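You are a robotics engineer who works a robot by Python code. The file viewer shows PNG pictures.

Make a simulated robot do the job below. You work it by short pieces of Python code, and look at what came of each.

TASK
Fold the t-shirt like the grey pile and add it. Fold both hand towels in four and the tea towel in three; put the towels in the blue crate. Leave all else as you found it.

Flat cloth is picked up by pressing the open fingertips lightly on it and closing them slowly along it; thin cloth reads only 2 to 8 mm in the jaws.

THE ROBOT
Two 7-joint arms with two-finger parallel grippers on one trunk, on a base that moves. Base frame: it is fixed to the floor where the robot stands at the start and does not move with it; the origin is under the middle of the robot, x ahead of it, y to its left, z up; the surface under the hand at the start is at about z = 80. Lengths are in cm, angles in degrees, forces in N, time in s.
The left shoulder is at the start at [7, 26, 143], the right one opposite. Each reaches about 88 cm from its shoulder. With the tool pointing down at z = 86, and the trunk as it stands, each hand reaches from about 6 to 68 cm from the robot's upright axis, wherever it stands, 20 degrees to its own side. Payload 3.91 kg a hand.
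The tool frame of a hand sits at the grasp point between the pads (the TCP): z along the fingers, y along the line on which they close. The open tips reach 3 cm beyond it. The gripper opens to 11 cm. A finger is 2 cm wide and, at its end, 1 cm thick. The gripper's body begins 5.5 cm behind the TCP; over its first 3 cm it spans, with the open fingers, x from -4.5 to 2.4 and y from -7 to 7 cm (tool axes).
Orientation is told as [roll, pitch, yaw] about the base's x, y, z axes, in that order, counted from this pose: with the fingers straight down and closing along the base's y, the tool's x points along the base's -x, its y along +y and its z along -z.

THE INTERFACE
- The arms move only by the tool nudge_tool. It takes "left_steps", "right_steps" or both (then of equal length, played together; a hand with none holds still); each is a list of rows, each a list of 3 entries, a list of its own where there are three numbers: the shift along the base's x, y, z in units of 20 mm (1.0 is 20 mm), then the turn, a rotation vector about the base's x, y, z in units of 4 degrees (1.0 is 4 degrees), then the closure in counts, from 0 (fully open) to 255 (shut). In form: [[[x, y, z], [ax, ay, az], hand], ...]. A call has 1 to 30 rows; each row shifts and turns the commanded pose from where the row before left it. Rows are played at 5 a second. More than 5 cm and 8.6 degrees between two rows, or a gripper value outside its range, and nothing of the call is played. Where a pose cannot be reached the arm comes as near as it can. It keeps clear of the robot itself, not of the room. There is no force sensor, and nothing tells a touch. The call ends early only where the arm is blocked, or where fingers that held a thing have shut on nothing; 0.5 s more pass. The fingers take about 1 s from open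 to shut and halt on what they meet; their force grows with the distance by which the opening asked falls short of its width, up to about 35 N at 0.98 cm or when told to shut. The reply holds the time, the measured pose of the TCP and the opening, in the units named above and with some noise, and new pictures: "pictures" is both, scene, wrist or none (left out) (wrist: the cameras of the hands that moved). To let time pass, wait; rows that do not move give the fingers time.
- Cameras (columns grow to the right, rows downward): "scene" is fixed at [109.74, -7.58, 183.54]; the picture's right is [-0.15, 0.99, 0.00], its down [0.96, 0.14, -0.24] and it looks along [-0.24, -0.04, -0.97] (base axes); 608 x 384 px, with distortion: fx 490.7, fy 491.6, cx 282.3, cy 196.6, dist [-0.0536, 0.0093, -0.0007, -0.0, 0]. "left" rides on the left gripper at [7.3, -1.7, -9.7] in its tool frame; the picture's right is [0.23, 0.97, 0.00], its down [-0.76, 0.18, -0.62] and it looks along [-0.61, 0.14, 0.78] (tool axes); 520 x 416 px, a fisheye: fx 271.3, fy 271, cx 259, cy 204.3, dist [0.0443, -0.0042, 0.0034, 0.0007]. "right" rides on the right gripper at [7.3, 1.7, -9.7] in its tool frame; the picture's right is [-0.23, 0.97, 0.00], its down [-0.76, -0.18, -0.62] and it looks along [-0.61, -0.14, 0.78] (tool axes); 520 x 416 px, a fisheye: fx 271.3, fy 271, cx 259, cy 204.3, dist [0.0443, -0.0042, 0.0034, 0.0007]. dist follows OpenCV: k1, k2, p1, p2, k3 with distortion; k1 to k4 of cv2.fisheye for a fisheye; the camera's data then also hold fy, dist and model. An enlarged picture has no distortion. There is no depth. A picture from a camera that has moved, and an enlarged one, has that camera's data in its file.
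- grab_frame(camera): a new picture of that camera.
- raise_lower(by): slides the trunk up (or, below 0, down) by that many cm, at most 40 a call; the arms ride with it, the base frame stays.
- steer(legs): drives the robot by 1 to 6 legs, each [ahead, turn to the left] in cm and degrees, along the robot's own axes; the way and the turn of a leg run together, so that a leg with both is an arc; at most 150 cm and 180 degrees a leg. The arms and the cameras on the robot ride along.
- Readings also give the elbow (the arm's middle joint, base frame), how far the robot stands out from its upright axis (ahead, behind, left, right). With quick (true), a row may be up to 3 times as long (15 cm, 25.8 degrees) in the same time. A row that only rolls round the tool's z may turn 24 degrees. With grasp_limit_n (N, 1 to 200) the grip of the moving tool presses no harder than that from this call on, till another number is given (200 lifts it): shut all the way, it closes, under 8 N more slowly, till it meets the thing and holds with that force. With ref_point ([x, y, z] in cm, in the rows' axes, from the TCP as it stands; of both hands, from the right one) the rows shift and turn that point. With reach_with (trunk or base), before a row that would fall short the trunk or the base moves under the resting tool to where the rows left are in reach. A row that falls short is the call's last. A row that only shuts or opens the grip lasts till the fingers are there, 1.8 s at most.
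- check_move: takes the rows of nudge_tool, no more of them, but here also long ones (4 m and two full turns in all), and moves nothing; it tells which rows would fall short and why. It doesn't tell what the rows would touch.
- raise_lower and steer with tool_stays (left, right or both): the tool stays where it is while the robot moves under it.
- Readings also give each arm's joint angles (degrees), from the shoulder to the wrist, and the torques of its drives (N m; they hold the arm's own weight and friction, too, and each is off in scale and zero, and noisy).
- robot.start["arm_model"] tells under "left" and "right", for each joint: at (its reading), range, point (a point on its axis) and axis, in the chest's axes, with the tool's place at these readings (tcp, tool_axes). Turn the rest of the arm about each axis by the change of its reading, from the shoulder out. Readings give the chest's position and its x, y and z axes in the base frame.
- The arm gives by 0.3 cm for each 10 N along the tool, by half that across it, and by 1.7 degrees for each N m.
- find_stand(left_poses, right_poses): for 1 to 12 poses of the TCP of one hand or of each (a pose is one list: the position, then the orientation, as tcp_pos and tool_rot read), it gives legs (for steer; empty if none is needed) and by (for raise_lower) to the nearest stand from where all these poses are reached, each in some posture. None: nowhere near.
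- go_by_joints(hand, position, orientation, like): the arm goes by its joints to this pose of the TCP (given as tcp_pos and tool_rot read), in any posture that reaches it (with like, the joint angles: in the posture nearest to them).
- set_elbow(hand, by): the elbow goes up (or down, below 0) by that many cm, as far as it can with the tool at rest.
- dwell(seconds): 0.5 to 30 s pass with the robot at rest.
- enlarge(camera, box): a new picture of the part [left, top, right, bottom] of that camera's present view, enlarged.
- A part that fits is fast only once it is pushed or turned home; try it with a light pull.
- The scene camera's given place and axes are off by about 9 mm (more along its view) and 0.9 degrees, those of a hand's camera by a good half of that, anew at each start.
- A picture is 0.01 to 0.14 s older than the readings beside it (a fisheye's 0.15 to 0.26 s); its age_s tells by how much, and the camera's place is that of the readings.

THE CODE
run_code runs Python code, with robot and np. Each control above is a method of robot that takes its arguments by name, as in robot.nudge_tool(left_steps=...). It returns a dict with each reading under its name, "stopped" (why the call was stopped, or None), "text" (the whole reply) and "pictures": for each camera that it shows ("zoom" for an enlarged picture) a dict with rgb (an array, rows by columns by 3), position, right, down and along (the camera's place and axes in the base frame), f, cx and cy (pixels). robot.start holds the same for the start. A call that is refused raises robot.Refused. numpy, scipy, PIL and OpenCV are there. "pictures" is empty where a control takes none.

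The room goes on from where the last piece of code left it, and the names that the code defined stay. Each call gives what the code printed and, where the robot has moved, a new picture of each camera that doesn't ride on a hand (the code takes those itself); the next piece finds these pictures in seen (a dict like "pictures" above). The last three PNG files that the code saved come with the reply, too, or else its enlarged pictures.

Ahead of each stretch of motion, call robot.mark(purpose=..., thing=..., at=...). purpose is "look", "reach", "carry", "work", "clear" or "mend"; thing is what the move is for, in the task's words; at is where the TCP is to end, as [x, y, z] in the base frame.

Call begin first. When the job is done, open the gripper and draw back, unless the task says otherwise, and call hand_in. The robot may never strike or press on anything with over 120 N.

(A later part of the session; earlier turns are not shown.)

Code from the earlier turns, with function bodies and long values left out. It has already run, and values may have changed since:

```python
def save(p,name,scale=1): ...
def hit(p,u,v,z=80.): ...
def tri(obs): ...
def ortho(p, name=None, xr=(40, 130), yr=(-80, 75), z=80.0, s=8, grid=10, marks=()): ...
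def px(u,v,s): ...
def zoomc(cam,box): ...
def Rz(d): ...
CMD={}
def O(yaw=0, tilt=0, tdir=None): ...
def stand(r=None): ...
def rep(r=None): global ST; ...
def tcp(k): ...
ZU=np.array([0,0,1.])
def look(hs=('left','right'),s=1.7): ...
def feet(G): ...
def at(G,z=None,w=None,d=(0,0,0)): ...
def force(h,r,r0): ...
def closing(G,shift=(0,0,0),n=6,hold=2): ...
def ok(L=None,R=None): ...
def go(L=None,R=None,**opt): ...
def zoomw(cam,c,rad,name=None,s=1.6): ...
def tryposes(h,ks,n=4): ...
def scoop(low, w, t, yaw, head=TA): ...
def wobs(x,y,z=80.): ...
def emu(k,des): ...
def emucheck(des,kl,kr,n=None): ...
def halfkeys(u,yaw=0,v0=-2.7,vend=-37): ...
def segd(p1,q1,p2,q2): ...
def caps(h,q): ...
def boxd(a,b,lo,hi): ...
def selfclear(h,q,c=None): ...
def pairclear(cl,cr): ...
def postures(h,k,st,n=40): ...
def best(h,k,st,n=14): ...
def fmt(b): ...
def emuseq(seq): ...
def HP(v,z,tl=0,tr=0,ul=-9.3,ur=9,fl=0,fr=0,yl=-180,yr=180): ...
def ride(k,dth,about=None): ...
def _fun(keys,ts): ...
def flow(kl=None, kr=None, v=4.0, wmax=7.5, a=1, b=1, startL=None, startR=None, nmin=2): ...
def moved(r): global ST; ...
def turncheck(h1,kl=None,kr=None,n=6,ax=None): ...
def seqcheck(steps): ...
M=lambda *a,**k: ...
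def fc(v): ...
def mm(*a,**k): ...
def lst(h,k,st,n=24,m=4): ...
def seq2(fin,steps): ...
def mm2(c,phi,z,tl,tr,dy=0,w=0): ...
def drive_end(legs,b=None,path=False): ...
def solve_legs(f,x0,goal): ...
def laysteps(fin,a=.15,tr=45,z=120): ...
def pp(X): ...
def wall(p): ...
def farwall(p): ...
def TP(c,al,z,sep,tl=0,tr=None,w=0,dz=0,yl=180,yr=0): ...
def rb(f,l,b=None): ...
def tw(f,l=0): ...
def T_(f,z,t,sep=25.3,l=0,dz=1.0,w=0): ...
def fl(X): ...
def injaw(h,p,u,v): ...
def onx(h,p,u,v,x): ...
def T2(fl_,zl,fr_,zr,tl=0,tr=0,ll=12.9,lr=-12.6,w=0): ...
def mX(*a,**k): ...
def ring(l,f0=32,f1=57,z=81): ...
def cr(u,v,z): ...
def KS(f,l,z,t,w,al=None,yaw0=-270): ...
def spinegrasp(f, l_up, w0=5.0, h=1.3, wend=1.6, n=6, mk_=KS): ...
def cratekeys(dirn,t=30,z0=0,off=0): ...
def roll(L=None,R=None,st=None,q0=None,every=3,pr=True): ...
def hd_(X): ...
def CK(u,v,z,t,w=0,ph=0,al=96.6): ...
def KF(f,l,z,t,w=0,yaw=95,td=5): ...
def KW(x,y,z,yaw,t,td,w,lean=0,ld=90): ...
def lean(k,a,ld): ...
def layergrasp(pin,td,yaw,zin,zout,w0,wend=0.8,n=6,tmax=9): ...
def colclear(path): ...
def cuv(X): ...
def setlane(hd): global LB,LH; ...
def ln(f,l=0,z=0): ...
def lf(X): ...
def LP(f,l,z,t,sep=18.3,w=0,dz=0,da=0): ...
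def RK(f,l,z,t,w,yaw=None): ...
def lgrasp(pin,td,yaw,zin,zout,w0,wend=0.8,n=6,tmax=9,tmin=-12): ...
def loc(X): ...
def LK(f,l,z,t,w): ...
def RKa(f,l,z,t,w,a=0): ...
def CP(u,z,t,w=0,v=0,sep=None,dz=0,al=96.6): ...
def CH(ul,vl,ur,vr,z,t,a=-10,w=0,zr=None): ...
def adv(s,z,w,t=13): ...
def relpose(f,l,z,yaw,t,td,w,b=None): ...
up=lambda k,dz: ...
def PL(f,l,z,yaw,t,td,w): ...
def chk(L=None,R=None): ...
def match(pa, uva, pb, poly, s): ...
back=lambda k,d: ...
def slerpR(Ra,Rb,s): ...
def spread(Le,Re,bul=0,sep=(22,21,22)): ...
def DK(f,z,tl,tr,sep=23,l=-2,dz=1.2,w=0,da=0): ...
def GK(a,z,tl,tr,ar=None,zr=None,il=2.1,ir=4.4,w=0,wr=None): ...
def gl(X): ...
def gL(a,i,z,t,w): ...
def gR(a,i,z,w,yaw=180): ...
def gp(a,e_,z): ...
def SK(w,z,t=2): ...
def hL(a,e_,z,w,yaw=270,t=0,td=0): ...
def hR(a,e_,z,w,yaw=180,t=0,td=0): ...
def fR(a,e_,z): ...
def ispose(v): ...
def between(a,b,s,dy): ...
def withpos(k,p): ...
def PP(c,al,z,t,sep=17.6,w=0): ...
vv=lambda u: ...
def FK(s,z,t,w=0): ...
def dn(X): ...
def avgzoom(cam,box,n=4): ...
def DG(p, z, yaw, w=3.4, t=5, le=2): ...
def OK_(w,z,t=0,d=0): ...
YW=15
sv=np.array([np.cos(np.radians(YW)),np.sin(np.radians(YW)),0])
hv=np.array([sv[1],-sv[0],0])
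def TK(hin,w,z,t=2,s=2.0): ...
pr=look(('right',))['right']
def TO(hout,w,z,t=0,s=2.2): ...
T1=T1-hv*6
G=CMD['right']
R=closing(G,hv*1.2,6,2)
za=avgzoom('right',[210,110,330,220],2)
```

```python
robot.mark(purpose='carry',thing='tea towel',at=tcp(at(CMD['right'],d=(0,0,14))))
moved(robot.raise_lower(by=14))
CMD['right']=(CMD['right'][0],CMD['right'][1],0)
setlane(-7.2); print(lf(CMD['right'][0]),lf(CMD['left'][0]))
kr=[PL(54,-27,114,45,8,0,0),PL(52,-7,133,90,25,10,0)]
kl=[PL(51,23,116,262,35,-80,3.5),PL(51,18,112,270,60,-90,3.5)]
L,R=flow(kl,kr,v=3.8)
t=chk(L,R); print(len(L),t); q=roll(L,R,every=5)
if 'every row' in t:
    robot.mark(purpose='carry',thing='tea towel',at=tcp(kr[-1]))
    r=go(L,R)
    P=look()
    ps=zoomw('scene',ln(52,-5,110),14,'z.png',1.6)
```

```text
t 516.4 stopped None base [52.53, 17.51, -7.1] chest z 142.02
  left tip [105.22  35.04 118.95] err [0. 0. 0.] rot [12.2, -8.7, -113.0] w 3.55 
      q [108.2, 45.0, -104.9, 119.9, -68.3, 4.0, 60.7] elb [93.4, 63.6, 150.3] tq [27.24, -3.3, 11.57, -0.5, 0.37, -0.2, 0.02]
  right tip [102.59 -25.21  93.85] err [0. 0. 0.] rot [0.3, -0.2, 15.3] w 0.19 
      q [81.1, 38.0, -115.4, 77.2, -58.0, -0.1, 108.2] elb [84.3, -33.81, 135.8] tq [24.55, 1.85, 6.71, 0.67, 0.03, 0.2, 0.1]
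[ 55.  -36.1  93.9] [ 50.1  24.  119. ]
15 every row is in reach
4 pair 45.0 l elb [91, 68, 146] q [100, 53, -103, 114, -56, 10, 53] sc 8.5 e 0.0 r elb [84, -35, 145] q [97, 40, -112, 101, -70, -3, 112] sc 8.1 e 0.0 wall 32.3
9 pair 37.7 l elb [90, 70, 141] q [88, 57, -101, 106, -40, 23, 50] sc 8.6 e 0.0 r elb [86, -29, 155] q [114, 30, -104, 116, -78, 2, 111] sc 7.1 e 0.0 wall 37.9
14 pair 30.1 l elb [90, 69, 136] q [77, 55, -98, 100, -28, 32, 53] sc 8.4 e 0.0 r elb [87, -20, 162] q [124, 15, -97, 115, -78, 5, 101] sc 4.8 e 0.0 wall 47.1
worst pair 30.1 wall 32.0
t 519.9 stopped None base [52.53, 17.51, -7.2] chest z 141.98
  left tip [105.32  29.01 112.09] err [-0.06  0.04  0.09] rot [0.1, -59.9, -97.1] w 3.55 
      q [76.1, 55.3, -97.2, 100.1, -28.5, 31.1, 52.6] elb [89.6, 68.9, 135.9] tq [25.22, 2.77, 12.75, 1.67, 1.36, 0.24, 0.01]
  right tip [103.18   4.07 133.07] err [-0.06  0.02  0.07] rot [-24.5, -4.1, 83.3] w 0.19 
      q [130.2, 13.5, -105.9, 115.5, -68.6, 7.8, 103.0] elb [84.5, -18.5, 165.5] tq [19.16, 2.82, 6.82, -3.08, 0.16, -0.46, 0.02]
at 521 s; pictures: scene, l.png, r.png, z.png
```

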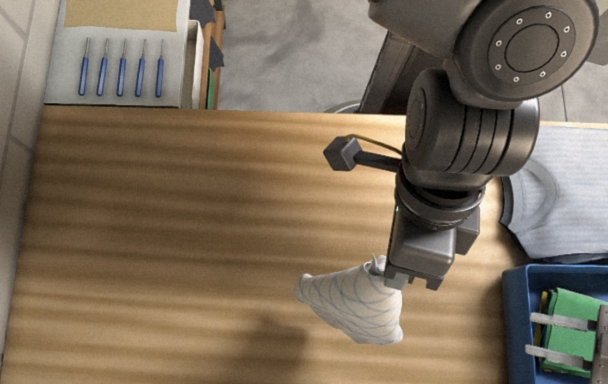

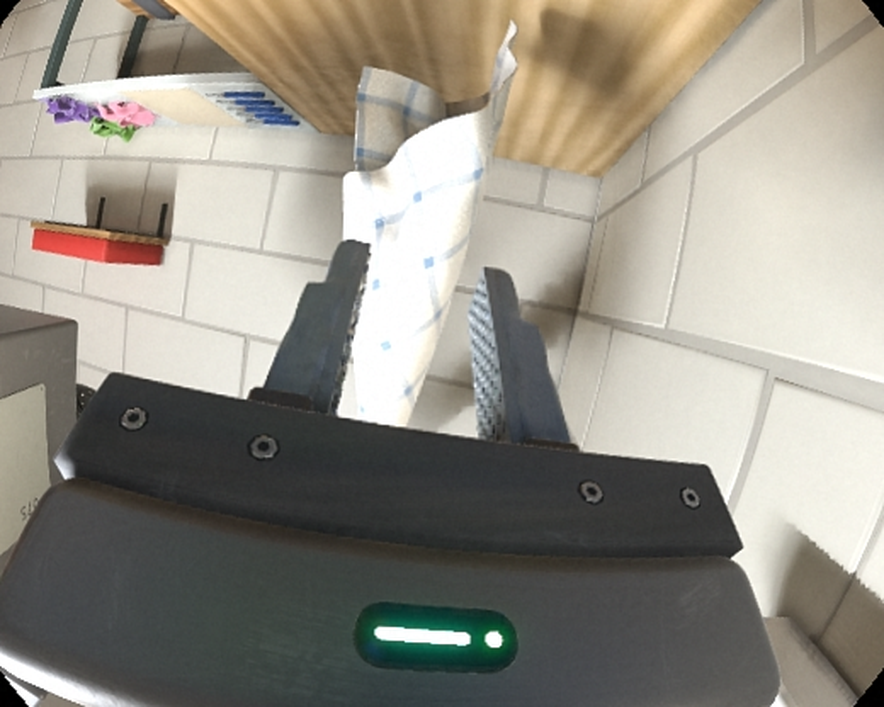

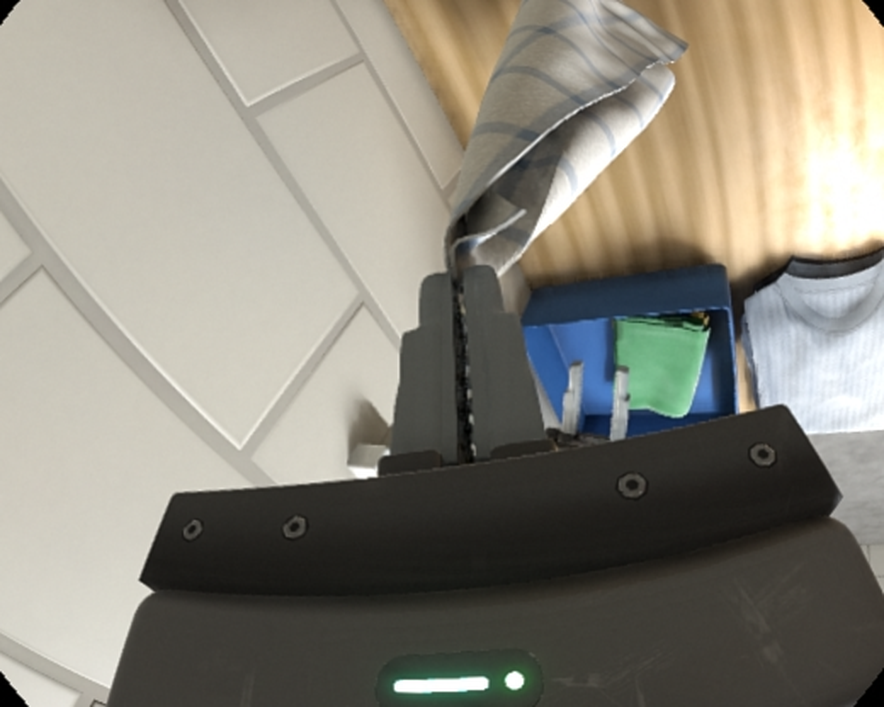

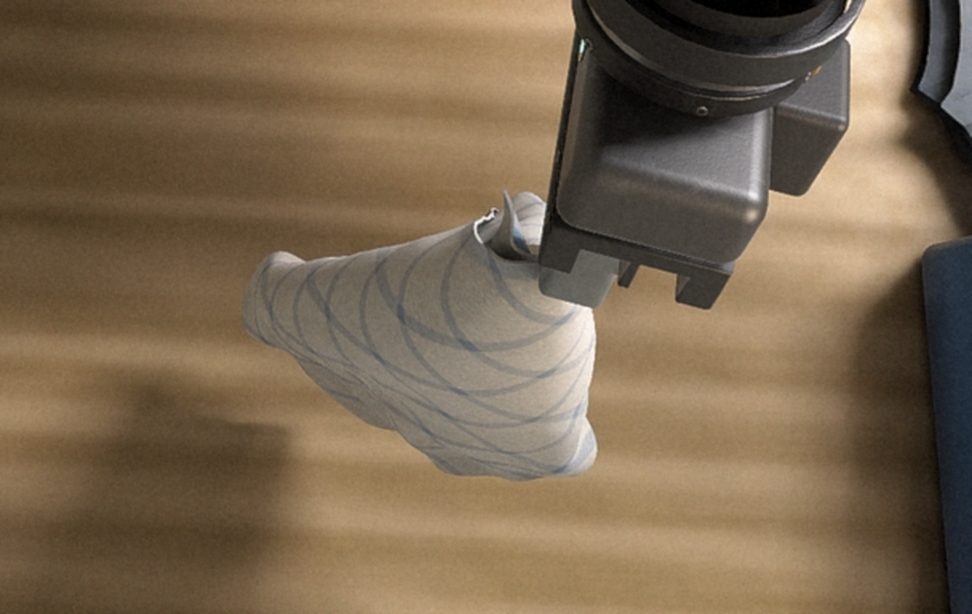

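```python
zr=zoomc('right',[250,0,430,180]); save(zr,'r.png',1.9)
zl=zoomc('left',[165,0,345,260]); save(zl,'l.png',1.9)
zs=zoomc('scene',[285,240,420,355]); save(zs,'z.png',1.7)
```

```text
at 525 s; pictures: r.png, l.png, z.png
```

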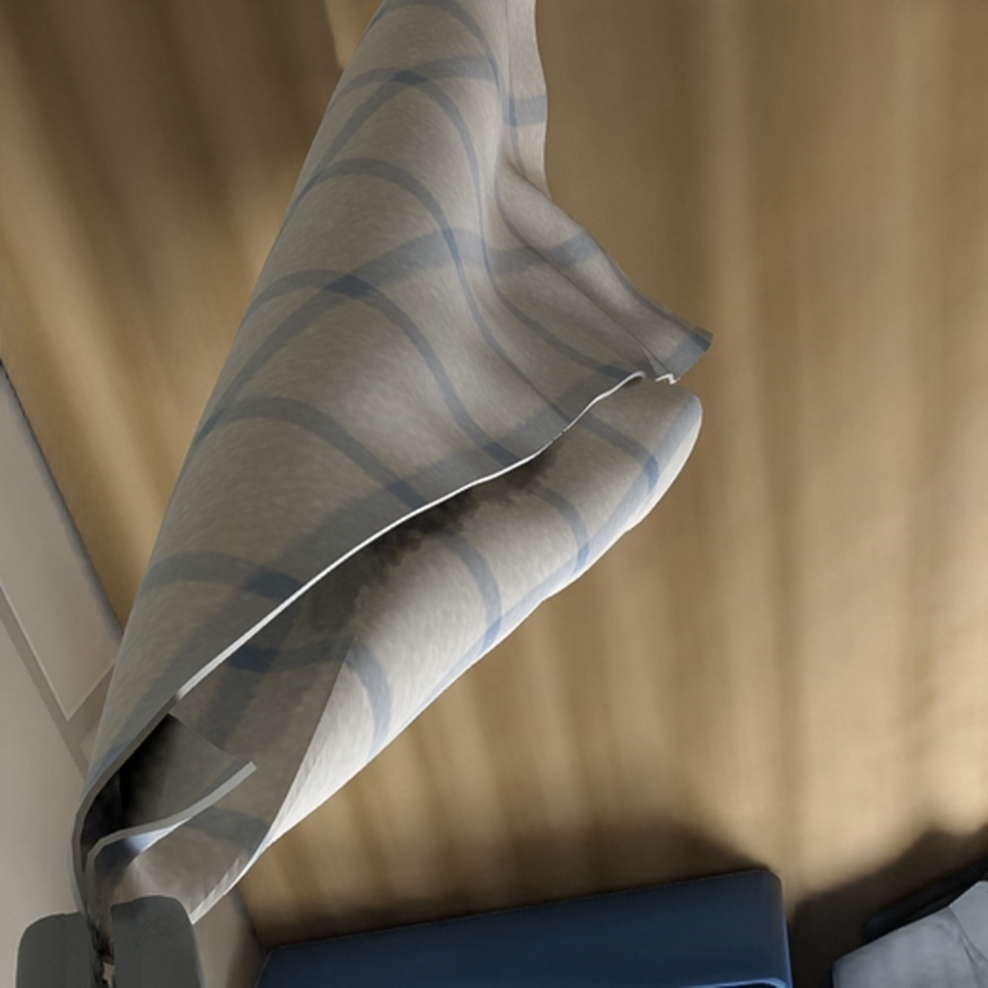

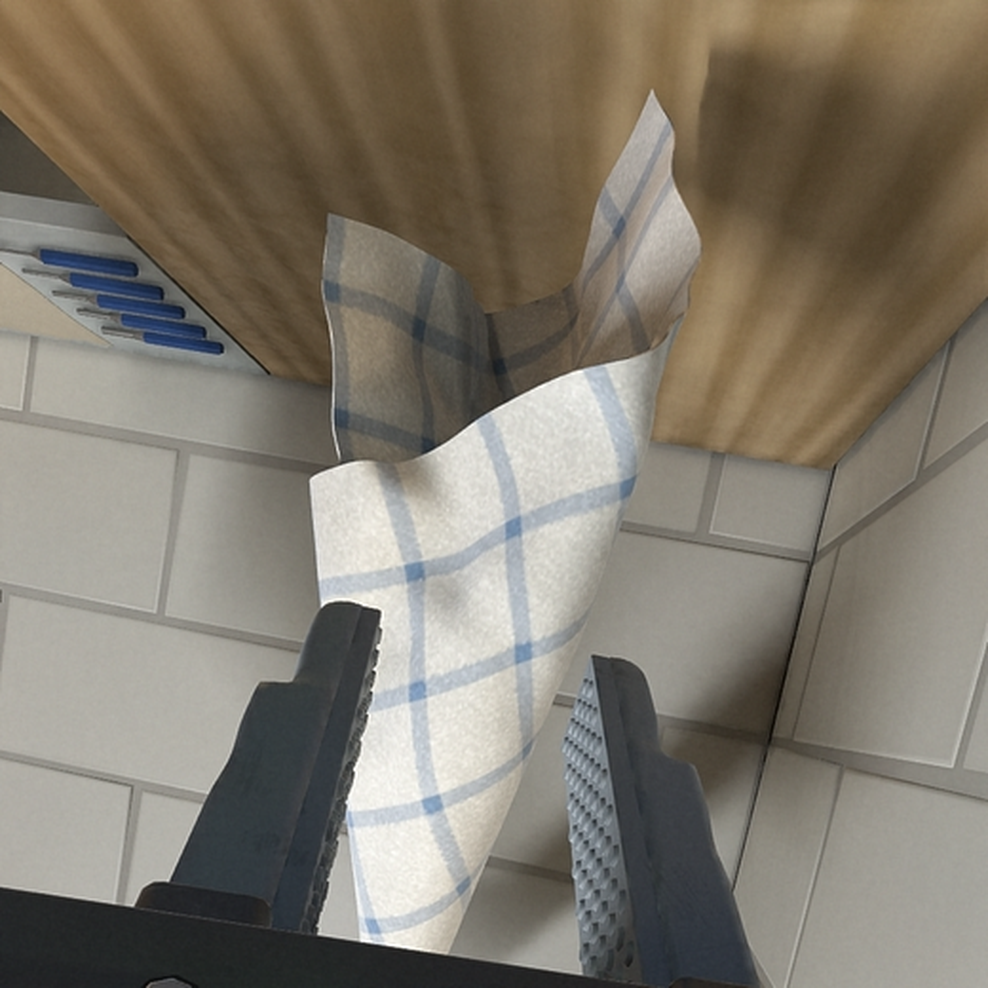

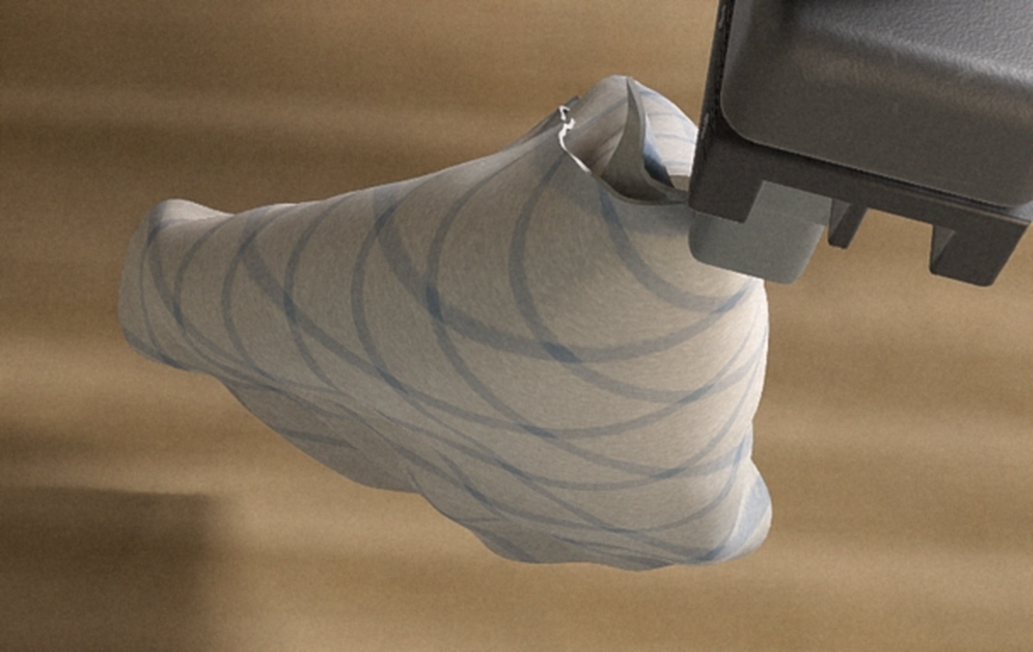

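```python
X,e=tri([(zl,*px(311,478,1.9)),(zr,*px(698,405,1.9)),(zs,*px(622,76,1.7))]); print('lobe foot',np.round(X,1),lf(X),np.round(e,2))
for n,a,b in[('T2',(330,214),(710,337))]:
    Y,e=tri([(zl,*px(*a,1.9)),(zr,*px(*b,1.9))]); print(n,np.round(Y,1),np.round(e,2))
print('stripe2 foot',[np.round(hit(zl,*px(390,468,1.9),z),1) for z in(104,105,106)])
print('flap foot in R',[np.round(hit(zr,*px(u,v,1.9),X[2]),1) for u,v in[(700,420),(685,388),(650,380),(635,374)]])
print('hem in R',[np.round(hit(zr,*px(u,v,1.9),z),1) for u,v,z in[(540,450,112),(600,400,107),(640,374,103)]])
print('hem in scene',[np.round(hit(zs,*px(u,v,1.7),z),1) for u,v,z in[(565,135,112),(565,115,107)]])
R0r=CMD['right']
for f,l,dy,tl in[(58,-12,-50,20),(58,-16,-60,20),(56,-18,-70,15)]:
    kr=[PL(52+(f-52)*s,-7+(l+7)*s,133+2*s,90+dy*s,25+(tl-25)*s,10+dy*s*0.4,0) for s in(.5,1)]
    tipR=kr[-1][0]; lobe=tipR+Rz(dy)@(X-R0r[0]); hdl=dy
    G=(lobe+np.array([np.cos(np.radians(hdl)),np.sin(np.radians(hdl)),0])*2+ZU*1.5,O(hdl,72,hdl),3.5)
    kl=[back(G,10),G]
    print(f,l,dy,lf(lobe),chk(kl,kr)); q=roll(kl,kr,every=2)
```

```text
lobe foot [ 96.    6.2 104.8] [ 44.5  -5.8 104.8] [0.24 0.26 0.11]
T2 [95.4  6.7 94.6] [0.49 0.49]
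stripe2 foot [array([ 99.2,   7.1, 104. ]), array([100. ,  11.7, 105. ]), array([100.9,  16.3, 106. ])]
flap foot in R [array([ 96.1,   6.4, 104.8]), array([ 96.5,   5.5, 104.8]), array([ 97.4,   5. , 104.8]), array([ 97.7,   4.7, 104.8])]
hem in R [array([ 99.5,   4.2, 112. ]), array([ 98.5,   4.6, 107. ]), array([ 97.7,   5.2, 103. ])]
hem in scene [array([ 99. ,   3.7, 112. ]), array([ 97.7,   4.4, 107. ])]
58 -12 -50 [ 54.1  -5.5 106.8] every row is in reach
1 pair 22.1 l elb [90, 50, 117] q [46, 22, -87, 106, 17, -40, 48] sc 5.6 e 0.0 r elb [85, -18, 165] q [129, 13, -109, 97, -77, 16, 131] sc 4.4 e 0.0 wall 48.5
worst pair 22.1 wall 48.2
58 -16 -60 [ 55.3  -8.9 106.8] every row is in reach
1 pair 22.1 l elb [93, 49, 120] q [52, 19, -89, 99, 6, -30, 57] sc 5.3 e 0.0 r elb [84, -21, 164] q [129, 17, -110, 99, -78, 15, 138] sc 5.1 e 0.0 wall 45.9
worst pair 21.7 wall 45.9
56 -18 -70 [ 54.6 -10.6 106.8] every row is in reach
1 pair 22.2 l elb [94, 48, 121] q [56, 19, -91, 95, 0, -18, 60] sc 5.3 e 0.0 r elb [84, -23, 164] q [130, 20, -110, 100, -80, 20, 146] sc 5.5 e 0.0 wall 44.4
worst pair 21.4 wall 44.4
at 527 s; pictures: scene
```

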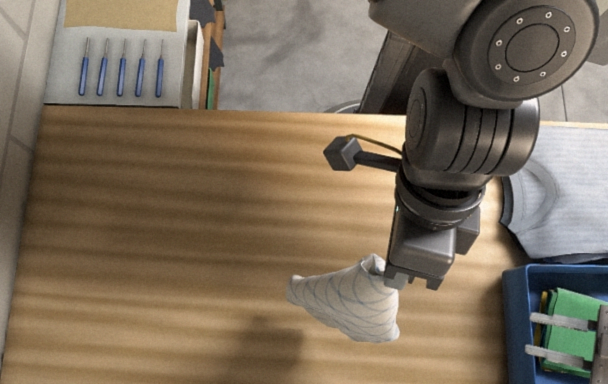

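```python
def turnto(k,yaw0,dy,n=4):
    a=CMD['right']; return [between(a,k,s,dy) for s in np.linspace(0,1,n+1)[1:]]
for f,l,yaw,t,td in[(55,-13,15,40,105),(55,-16,15,40,90),(55,-16,25,45,100),(52,-16,5,45,95)]:
    k=PL(f,l,135,yaw,t,td,0); kr=turnto(k,90,yaw-90)
    kl=[between(CMD['left'],PL(52,12,112,280,62,-80,3.5),s,10) for s in(.25,.5,.75,1)]
    L,R=flow(kl,kr,v=3.6); print(f,l,yaw,t,td,len(L),chk(L,R)); q=roll(L,R,every=30)
```

```text
55 -13 15 40 105 15 every row is in reach
14 pair 32.1 l elb [90, 67, 133] q [71, 52, -94, 107, -21, 14, 62] sc 8.5 e 0.0 r elb [84, -31, 154] q [113, 34, -98, 86, -64, 48, 143] sc 3.1 e 0.0 wall 35.7
worst pair 30.1 wall 35.7
55 -16 15 40 90 15 every row is in reach
14 pair 34.4 l elb [90, 67, 133] q [71, 52, -94, 107, -21, 14, 62] sc 8.5 e 0.0 r elb [80, -36, 154] q [114, 43, -97, 97, -58, 39, 146] sc 4.1 e 0.0 wall 31.7
worst pair 30.2 wall 31.7
55 -16 25 45 100 14 every row is in reach
13 pair 34.4 l elb [90, 67, 133] q [71, 52, -94, 107, -21, 14, 62] sc 8.5 e 0.0 r elb [82, -35, 153] q [112, 41, -98, 89, -58, 48, 133] sc 3.4 e 0.0 wall 32.3
worst pair 30.2 wall 32.3
52 -16 5 45 95 17 every row is in reach
16 pair 34.3 l elb [90, 67, 133] q [71, 52, -94, 107, -21, 14, 62] sc 8.5 e 0.0 r elb [79, -38, 152] q [111, 48, -95, 101, -55, 41, 159] sc 3.6 e 0.0 wall 29.9
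worst pair 30.3 wall 29.9
at 527 s; pictures: scene
```

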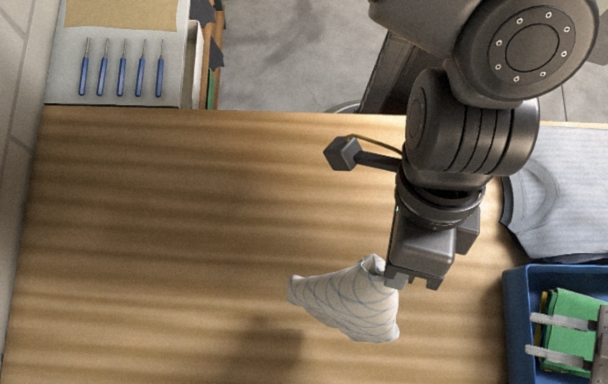

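```python
k=PL(55,-14,135,15,42,102,0); kr=turnto(k,90,-75)
kl=[between(CMD['left'],PL(53,12,112,280,62,-80,3.5),s,10) for s in(.25,.5,.75,1)]
L,R=flow(kl,kr,v=3.6)
robot.mark(purpose='carry',thing='tea towel',at=tcp(k))
r=go(L,R)
P=look()
ps=zoomw('scene',ln(55,-12,110),12,'z.png',1.6)
```

```text
t 530.8 stopped None base [52.53, 17.51, -7.2] chest z 142.03
  left tip [106.46  22.75 112.06] err [-0.15 -0.02  0.06] rot [-0.2, -62.0, -86.9] w 3.55 
      q [71.8, 51.1, -94.8, 105.1, -20.1, 15.3, 62.3] elb [90.9, 66.8, 133.6] tq [25.4, 3.96, 12.94, 2.02, 1.57, 0.17, -0.01]
  right tip [105.3   -3.25 135.05] err [-0.04  0.02  0.05] rot [41.9, -1.8, 7.1] w 0.17 
      q [112.0, 37.3, -96.9, 87.8, -62.1, 47.3, 143.2] elb [83.2, -33.0, 153.7] tq [25.15, -2.59, 8.74, -0.94, 1.27, 0.47, 0.14]
at 532 s; pictures: scene, l.png, r.png, z.png
```

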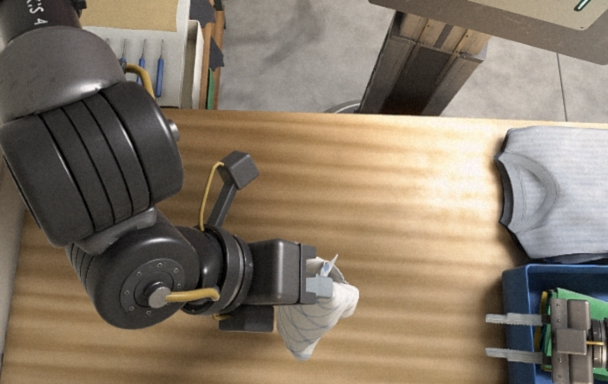

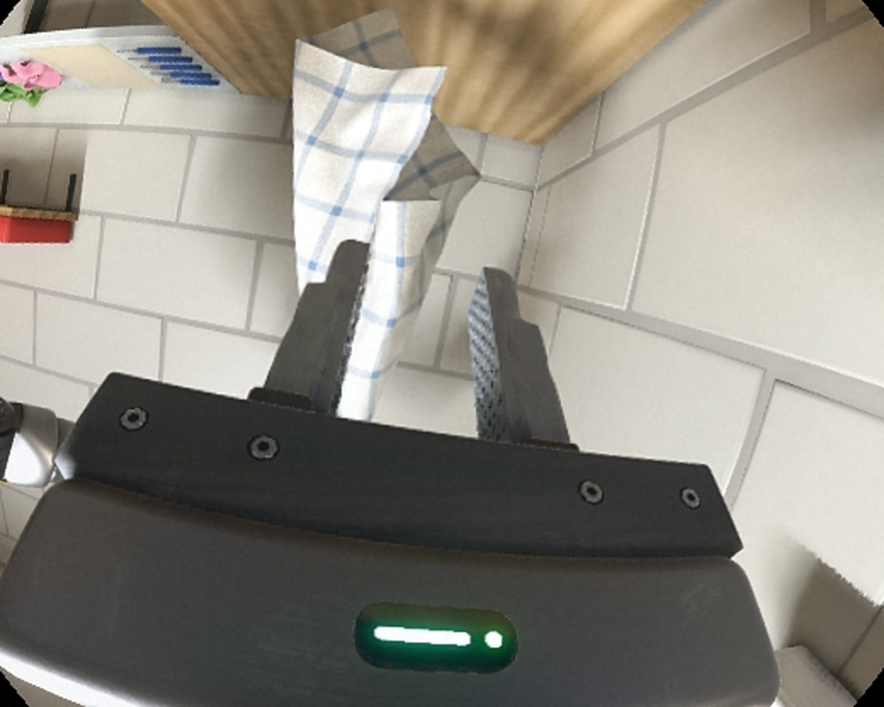

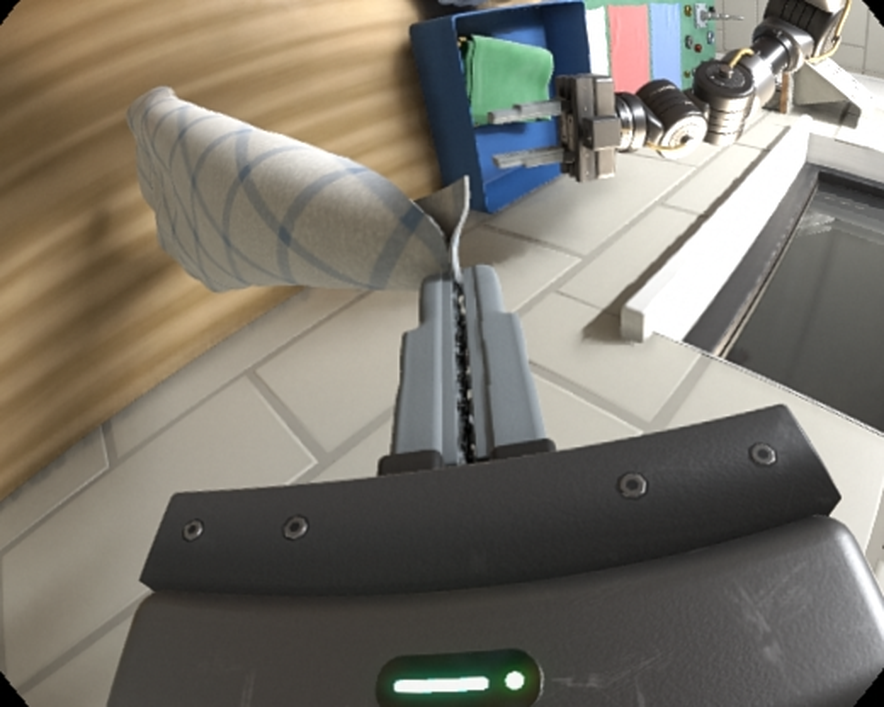

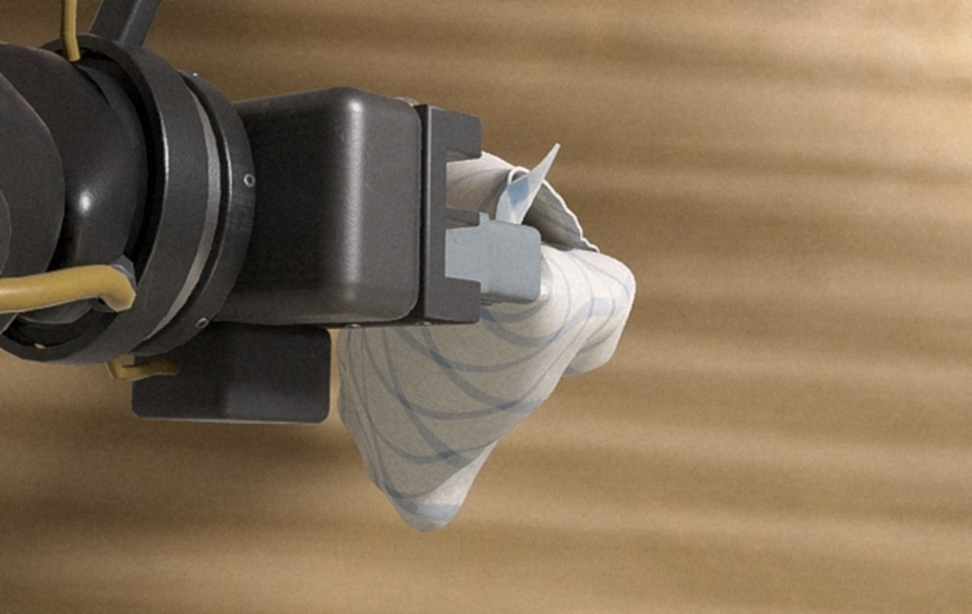

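```python
zl=avgzoom('left',[185,60,305,220],2); save(zl,'l.png',2.0)
zs=zoomc('scene',[305,245,375,330]); save(zs,'z.png',1.9)
```

```text
at 533 s; pictures: l.png, z.png
```

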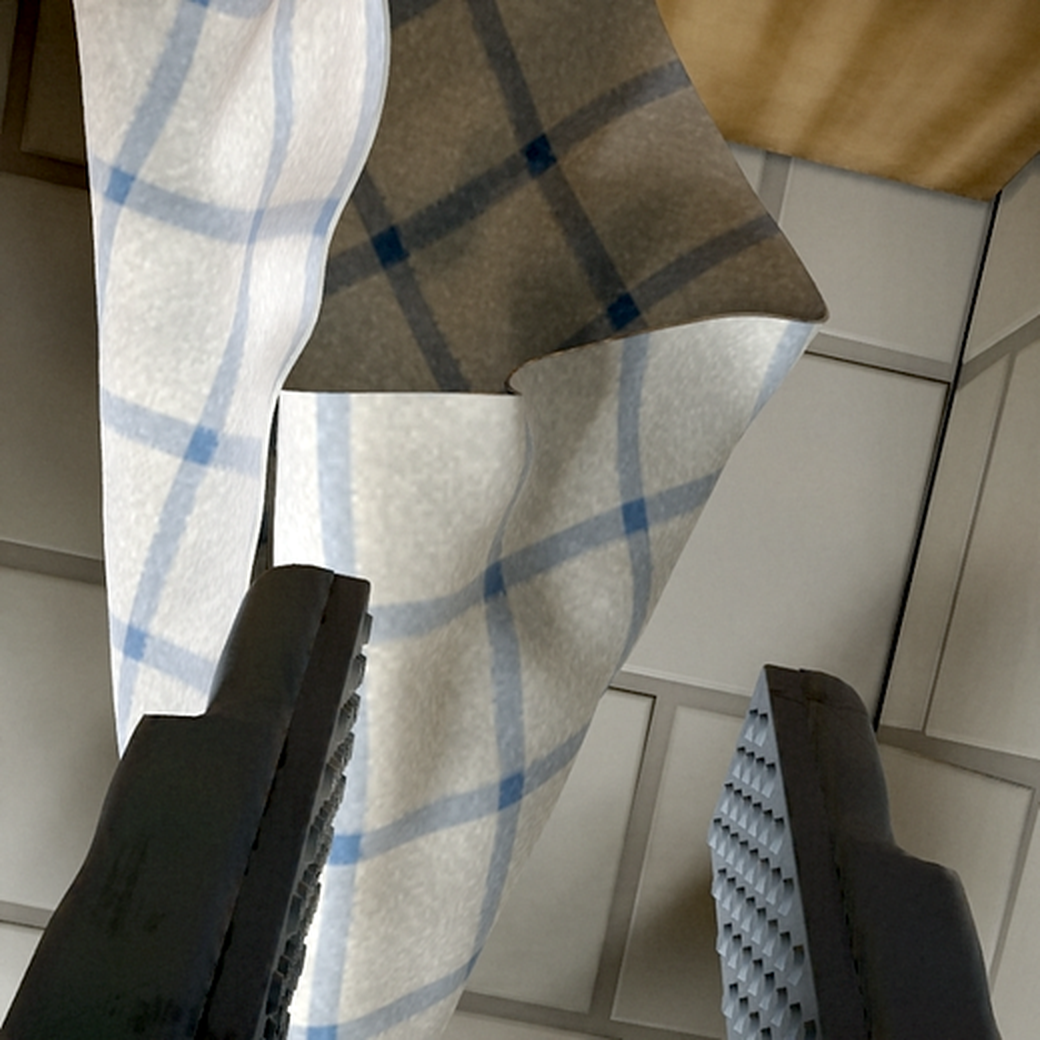

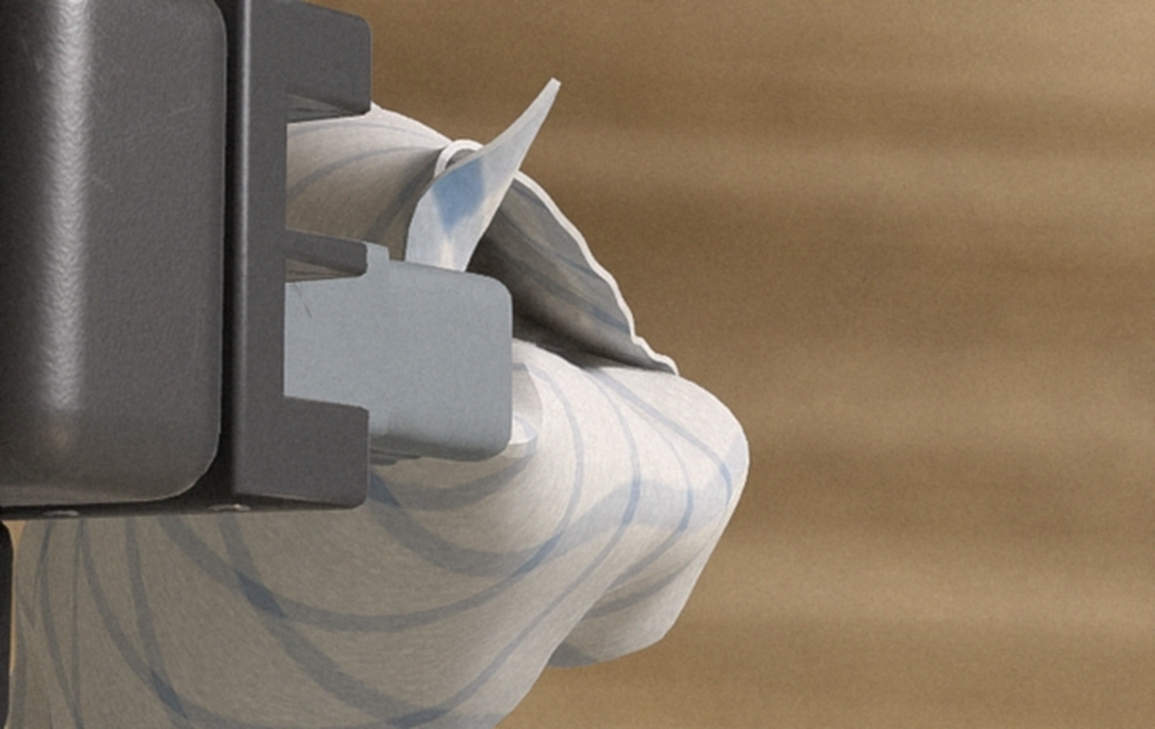

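```python
def vline(p,u,v,s,zs_): return [np.round(hit(p,*px(u,v,s),z),1) for z in zs_]
X,e=tri([(zl,*px(335,393,2.0)),(zs,*px(748,462,1.9))]); print('stripe1 foot',np.round(X,1),np.round(e,2))
X,e=tri([(zl,*px(281,391,2.0)),(zs,*px(690,380,1.9))]); print('S1?',np.round(X,1),np.round(e,2))
X,e=tri([(zl,*px(520,395,2.0)),(zs,*px(665,638,1.9))]); print('kink',np.round(X,1),np.round(e,2))
def match2(pa,uva,sa,pb,poly,sb):
    best=None; poly=np.array(poly,float)
    for a,b in zip(poly[:-1],poly[1:]):
        for t in np.linspace(0,1,40):
            uv=a+(b-a)*t; X,e=tri([(pa,*px(*uva,sa)),(pb,*px(*uv,sb))])
            if best is None or e[0]<best[1]: best=(X,e[0],uv)
    return np.round(best[0],1),round(best[1],2),np.round(best[2])
foot=[(600,365),(680,377),(720,400),(748,450),(735,505),(700,575),(665,638)]
for uv in[(281,391),(335,393),(400,394),(460,394),(518,395)]: print(uv,match2(zl,uv,2.0,zs,foot,1.9))
hem=[(520,175),(560,215),(600,265),(632,330),(680,372),(720,420)]
for uv in[(250,590),(265,480),(280,385),(325,280)]: print('hem',uv,match2(zl,uv,2.0,zs,hem,1.9))
```

```text
stripe1 foot [103.6   4.8 107.3] [0.09 0.09]
S1? [102.4   3.6 107.4] [0.01 0.01]
kink [107.1   3.8 106.4] [0.07 0.07]
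(281, 391) (array([102.4,   2.8, 107.3]), np.float64(0.0), array([649., 372.]))
(335, 393) (array([103.5,   4.8, 107.3]), np.float64(0.0), array([748., 451.]))
(400, 394) (array([104.8,   4.6, 107.1]), np.float64(0.0), array([728., 519.]))
(460, 394) (array([105.9,   4.2, 106.7]), np.float64(0.0), array([696., 581.]))
(518, 395) (array([107.1,   3.8, 106.4]), np.float64(0.05), array([665., 638.]))
hem (250, 590) (array([102.4,   2.4, 111.4]), np.float64(0.0), array([658., 353.]))
hem (265, 480) (array([102.4,   3. , 109.1]), np.float64(0.0), array([673., 366.]))
hem (280, 385) (array([102.4,   3.5, 107.3]), np.float64(0.0), array([685., 378.]))
hem (325, 280) (array([102.9,   4.5, 105.3]), np.float64(0.05), array([720., 420.]))
at 533 s; pictures: none, as the robot has not moved
```

```python
rep()
HDg=-50; av=np.array([np.cos(np.radians(HDg)),np.sin(np.radians(HDg)),0]); nv=np.array([-av[1],av[0],0])
crest=np.array([103.6,4.4,109.3])
GL=(crest+av*2.4-nv*0.15-ZU*0.55,O(HDg,75,HDg),4.5)
mid=(np.array([101.5,15.5,111.8]),O(-68,69,-68),4.2)
L,_=flow([mid,back(GL,5.5)],None,v=3.4)
t=chk(L+[GL],None); print(len(L),t); q=roll(L+[GL],None,every=3)
cp=caps('left',q['left']); st=stand()
for n,(a,b,r_) in cp.items(): print(n,[np.round(Rz(st[2])@p+np.array([st[0],st[1],st[3]]),0) for p in(a,b)],r_)
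```

```text
t 530.8 stopped None base [52.53, 17.51, -7.2] chest z 142.03
  left tip [106.46  22.75 112.06] err [-0.15 -0.02  0.06] rot [-0.2, -62.0, -86.9] w 3.55 
      q [71.8, 51.1, -94.8, 105.1, -20.1, 15.3, 62.3] elb [90.9, 66.8, 133.6] tq [25.4, 3.96, 12.94, 2.02, 1.57, 0.17, -0.01]
  right tip [105.3   -3.25 135.05] err [-0.04  0.02  0.05] rot [41.9, -1.8, 7.1] w 0.17 
      q [112.0, 37.3, -96.9, 87.8, -62.1, 47.3, 143.2] elb [83.2, -33.0, 153.7] tq [25.15, -2.59, 8.74, -0.94, 1.27, 0.47, 0.14]
8 every row is in reach
2 pair 29.7 l elb [90, 66, 129] q [62, 50, -93, 119, -8, -10, 64] sc 8.1 e 0.0 r elb [83, -33, 154] q [112, 37, -97, 88, -62, 47, 143] sc 3.2 e 0.0 wall 34.2
5 pair 25.4 l elb [89, 58, 119] q [45, 33, -90, 121, 18, -39, 46] sc 5.7 e 0.0 r elb [83, -33, 154] q [112, 37, -97, 88, -62, 47, 143] sc 3.2 e 0.0 wall 34.2
8 pair 22.5 l elb [89, 49, 115] q [43, 20, -88, 106, 24, -39, 41] sc 5.2 e 0.0 r elb [83, -33, 154] q [112, 37, -97, 88, -62, 47, 143] sc 3.2 e 0.0 wall 34.2
worst pair 22.5 wall 34.2
up [array([ 69.,  44., 135.]), array([ 89.,  49., 115.])] 6.3
fore [array([ 89.,  49., 115.]), array([ 90.,  26., 112.])] 5.2
j5 [array([ 91.,  26., 111.]), array([ 88.,  26., 114.])] 5.2
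j6 [array([ 93.,  19., 116.]), array([ 90.,  18., 113.])] 5.2
hand [array([ 95.,   9., 113.]), array([101.,  13., 113.])] 4.2
fing [array([100.,   8., 111.]), array([104.,   4., 109.])] 2.0
cam [array([ 94.,  13., 105.]), array([ 93.,  14., 107.])] 2.4
at 533 s; pictures: scene
```

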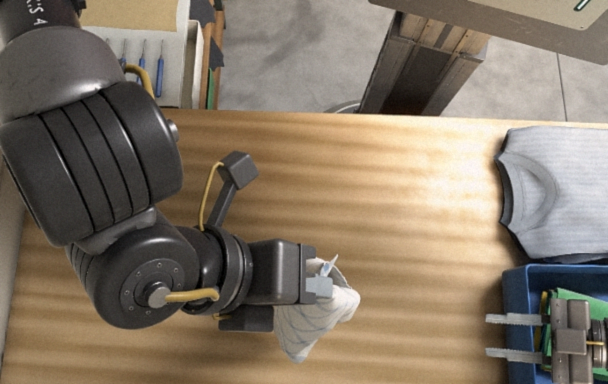

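```python
robot.mark(purpose='reach',thing='tea towel',at=tcp(GL))
r=go(L,None)
P=look(('left',))
zl=zoomc('left',[170,40,350,260]); save(zl,'zl.png',1.8)
zs=zoomc('scene',[315,235,405,335]); save(zs,'z.png',1.8)
```

```text
t 535.9 stopped None base [52.53, 17.51, -7.1] chest z 142.07
  left tip [101.5    6.5  110.23] err [-0.11 -0.04  0.06] rot [-0.3, -75.1, -49.7] w 4.46 
      q [39.1, 25.3, -88.5, 117.4, 29.6, -42.4, 33.7] elb [86.8, 53.1, 114.6] tq [21.19, -0.02, 9.01, 4.92, 0.9, 0.58, -0.02]
  right tip [105.33  -3.36 135.01] err [-0.02 -0.08  0.01] rot [41.8, -1.9, 7.1] w 0.17 
      q [112.0, 37.3, -97.0, 87.7, -62.1, 47.2, 143.1] elb [83.2, -33.0, 153.7] tq [23.67, -1.08, 8.18, -1.82, 1.37, 0.5, 0.13]
at 537 s; pictures: scene, l.png, zl.png, z.png
```

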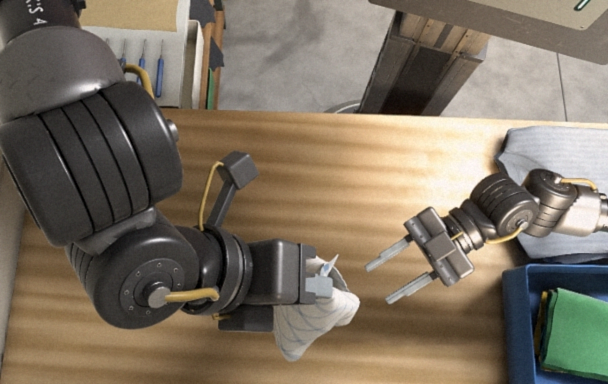

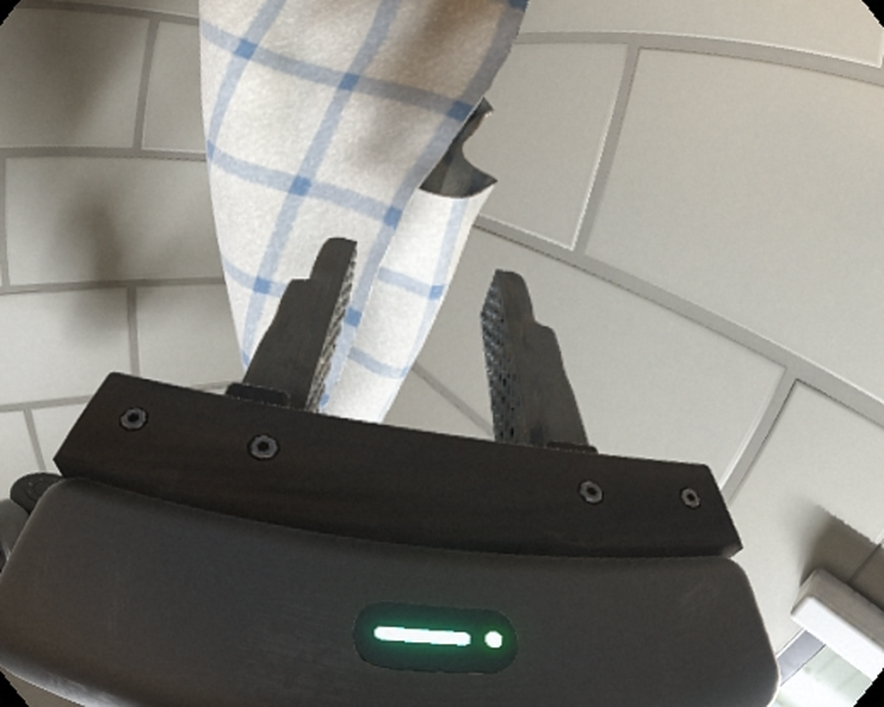

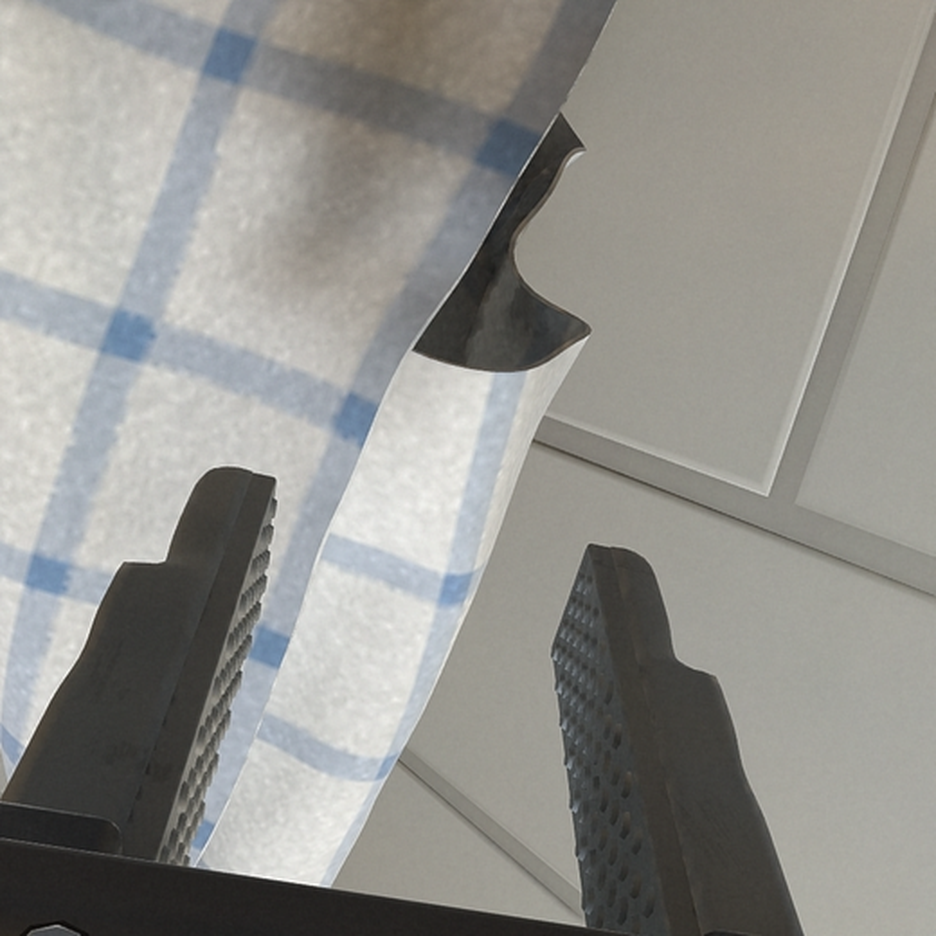

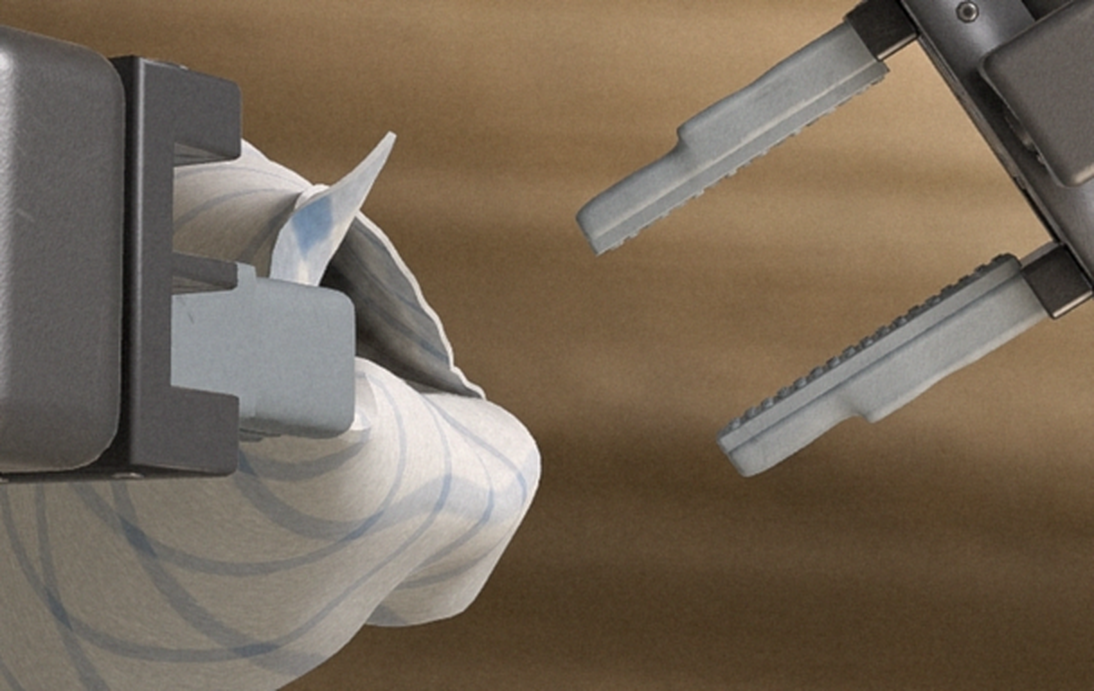

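```python
Rl=GL[1]; tl=lambda X:np.round(Rl.T@(np.array(X)-GL[0]),2)
print('tool y in base',np.round(Rl[:,1],2))
foot=[(420,393),(480,398),(515,418),(540,455),(535,495),(505,555),(465,612),(365,625)]
for uv in[(415,351),(460,367),(510,371),(550,358),(590,332)]:
    X,e,w_=match2(zl,uv,1.8,zs,foot,1.8); print(uv,X,e,w_,tl(X))
hem=[(360,215),(400,260),(440,320),(455,365),(484,397),(510,440)]
for uv in[(290,630),(325,535),(375,420),(413,351)]:
    X,e,w_=match2(zl,uv,1.8,zs,hem,1.8); print('hem',uv,X,e,w_,tl(X))
```

```text
tool y in base [0.77 0.64 0.  ]
(415, 351) [103.2   3.6 107.5] 0.0 [496. 407.] [ 1.74 -0.67 -1.65]
(460, 367) [103.6   4.3 107.5] 0.0 [524. 431.] [ 1.81  0.09 -1.92]
(510, 371) [104.4   4.7 107.4] 0.0 [538. 468.] [ 1.85  0.96 -1.69]
(550, 358) [105.5   4.5 107.1] 0.0 [524. 517.] [ 1.92  1.67 -0.79]
(590, 332) [107.3   3.8 106.6] 0.0 [478. 593.] [1.96 2.6  0.98]
hem (290, 630) [102.9   1.9 113.1] 0.01 [456. 367.] [-3.96 -1.99 -2.03]
hem (325, 535) [103.    2.4 111. ] 0.0 [468. 379.] [-1.85 -1.6  -1.79]
hem (375, 420) [103.1   3.1 108.7] 0.0 [482. 395.] [ 0.49 -1.07 -1.65]
hem (413, 351) [103.3   3.5 107.5] 0.0 [491. 409.] [ 1.7  -0.66 -1.52]
at 537 s; pictures: none, as the robot has not moved
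```

```python
GL2=(GL[0]+Rl@np.array([-0.1,0.7,1.2]),Rl,4.6)
L,_=flow([GL2],None,v=3.2)
print(len(L))
r=go(L,None)
P=look(('left',))
zs=zoomc('scene',[305,245,395,345]); save(zs,'z.png',1.8)
```

```text
4
t 538.2 stopped None base [52.53, 17.51, -7.1] chest z 142.12
  left tip [106.23   1.95 108.65] err [-0.1  -0.05  0.12] rot [-0.2, -75.2, -49.9] w 4.46 
      q [43.4, 18.9, -87.3, 103.7, 22.2, -37.9, 43.0] elb [89.2, 48.7, 115.5] tq [23.78, -1.79, 10.01, 5.02, 1.15, 0.37, -0.04]
  right tip [105.32  -3.31 135.02] err [-0.03 -0.03  0.02] rot [41.8, -1.9, 7.1] w 0.17 
      q [111.9, 37.3, -97.0, 87.8, -62.1, 47.2, 143.1] elb [83.2, -33.0, 153.7] tq [24.57, -1.8, 8.74, -0.46, 1.43, 0.44, 0.15]
at 539 s; pictures: scene, l.png, z.png
```

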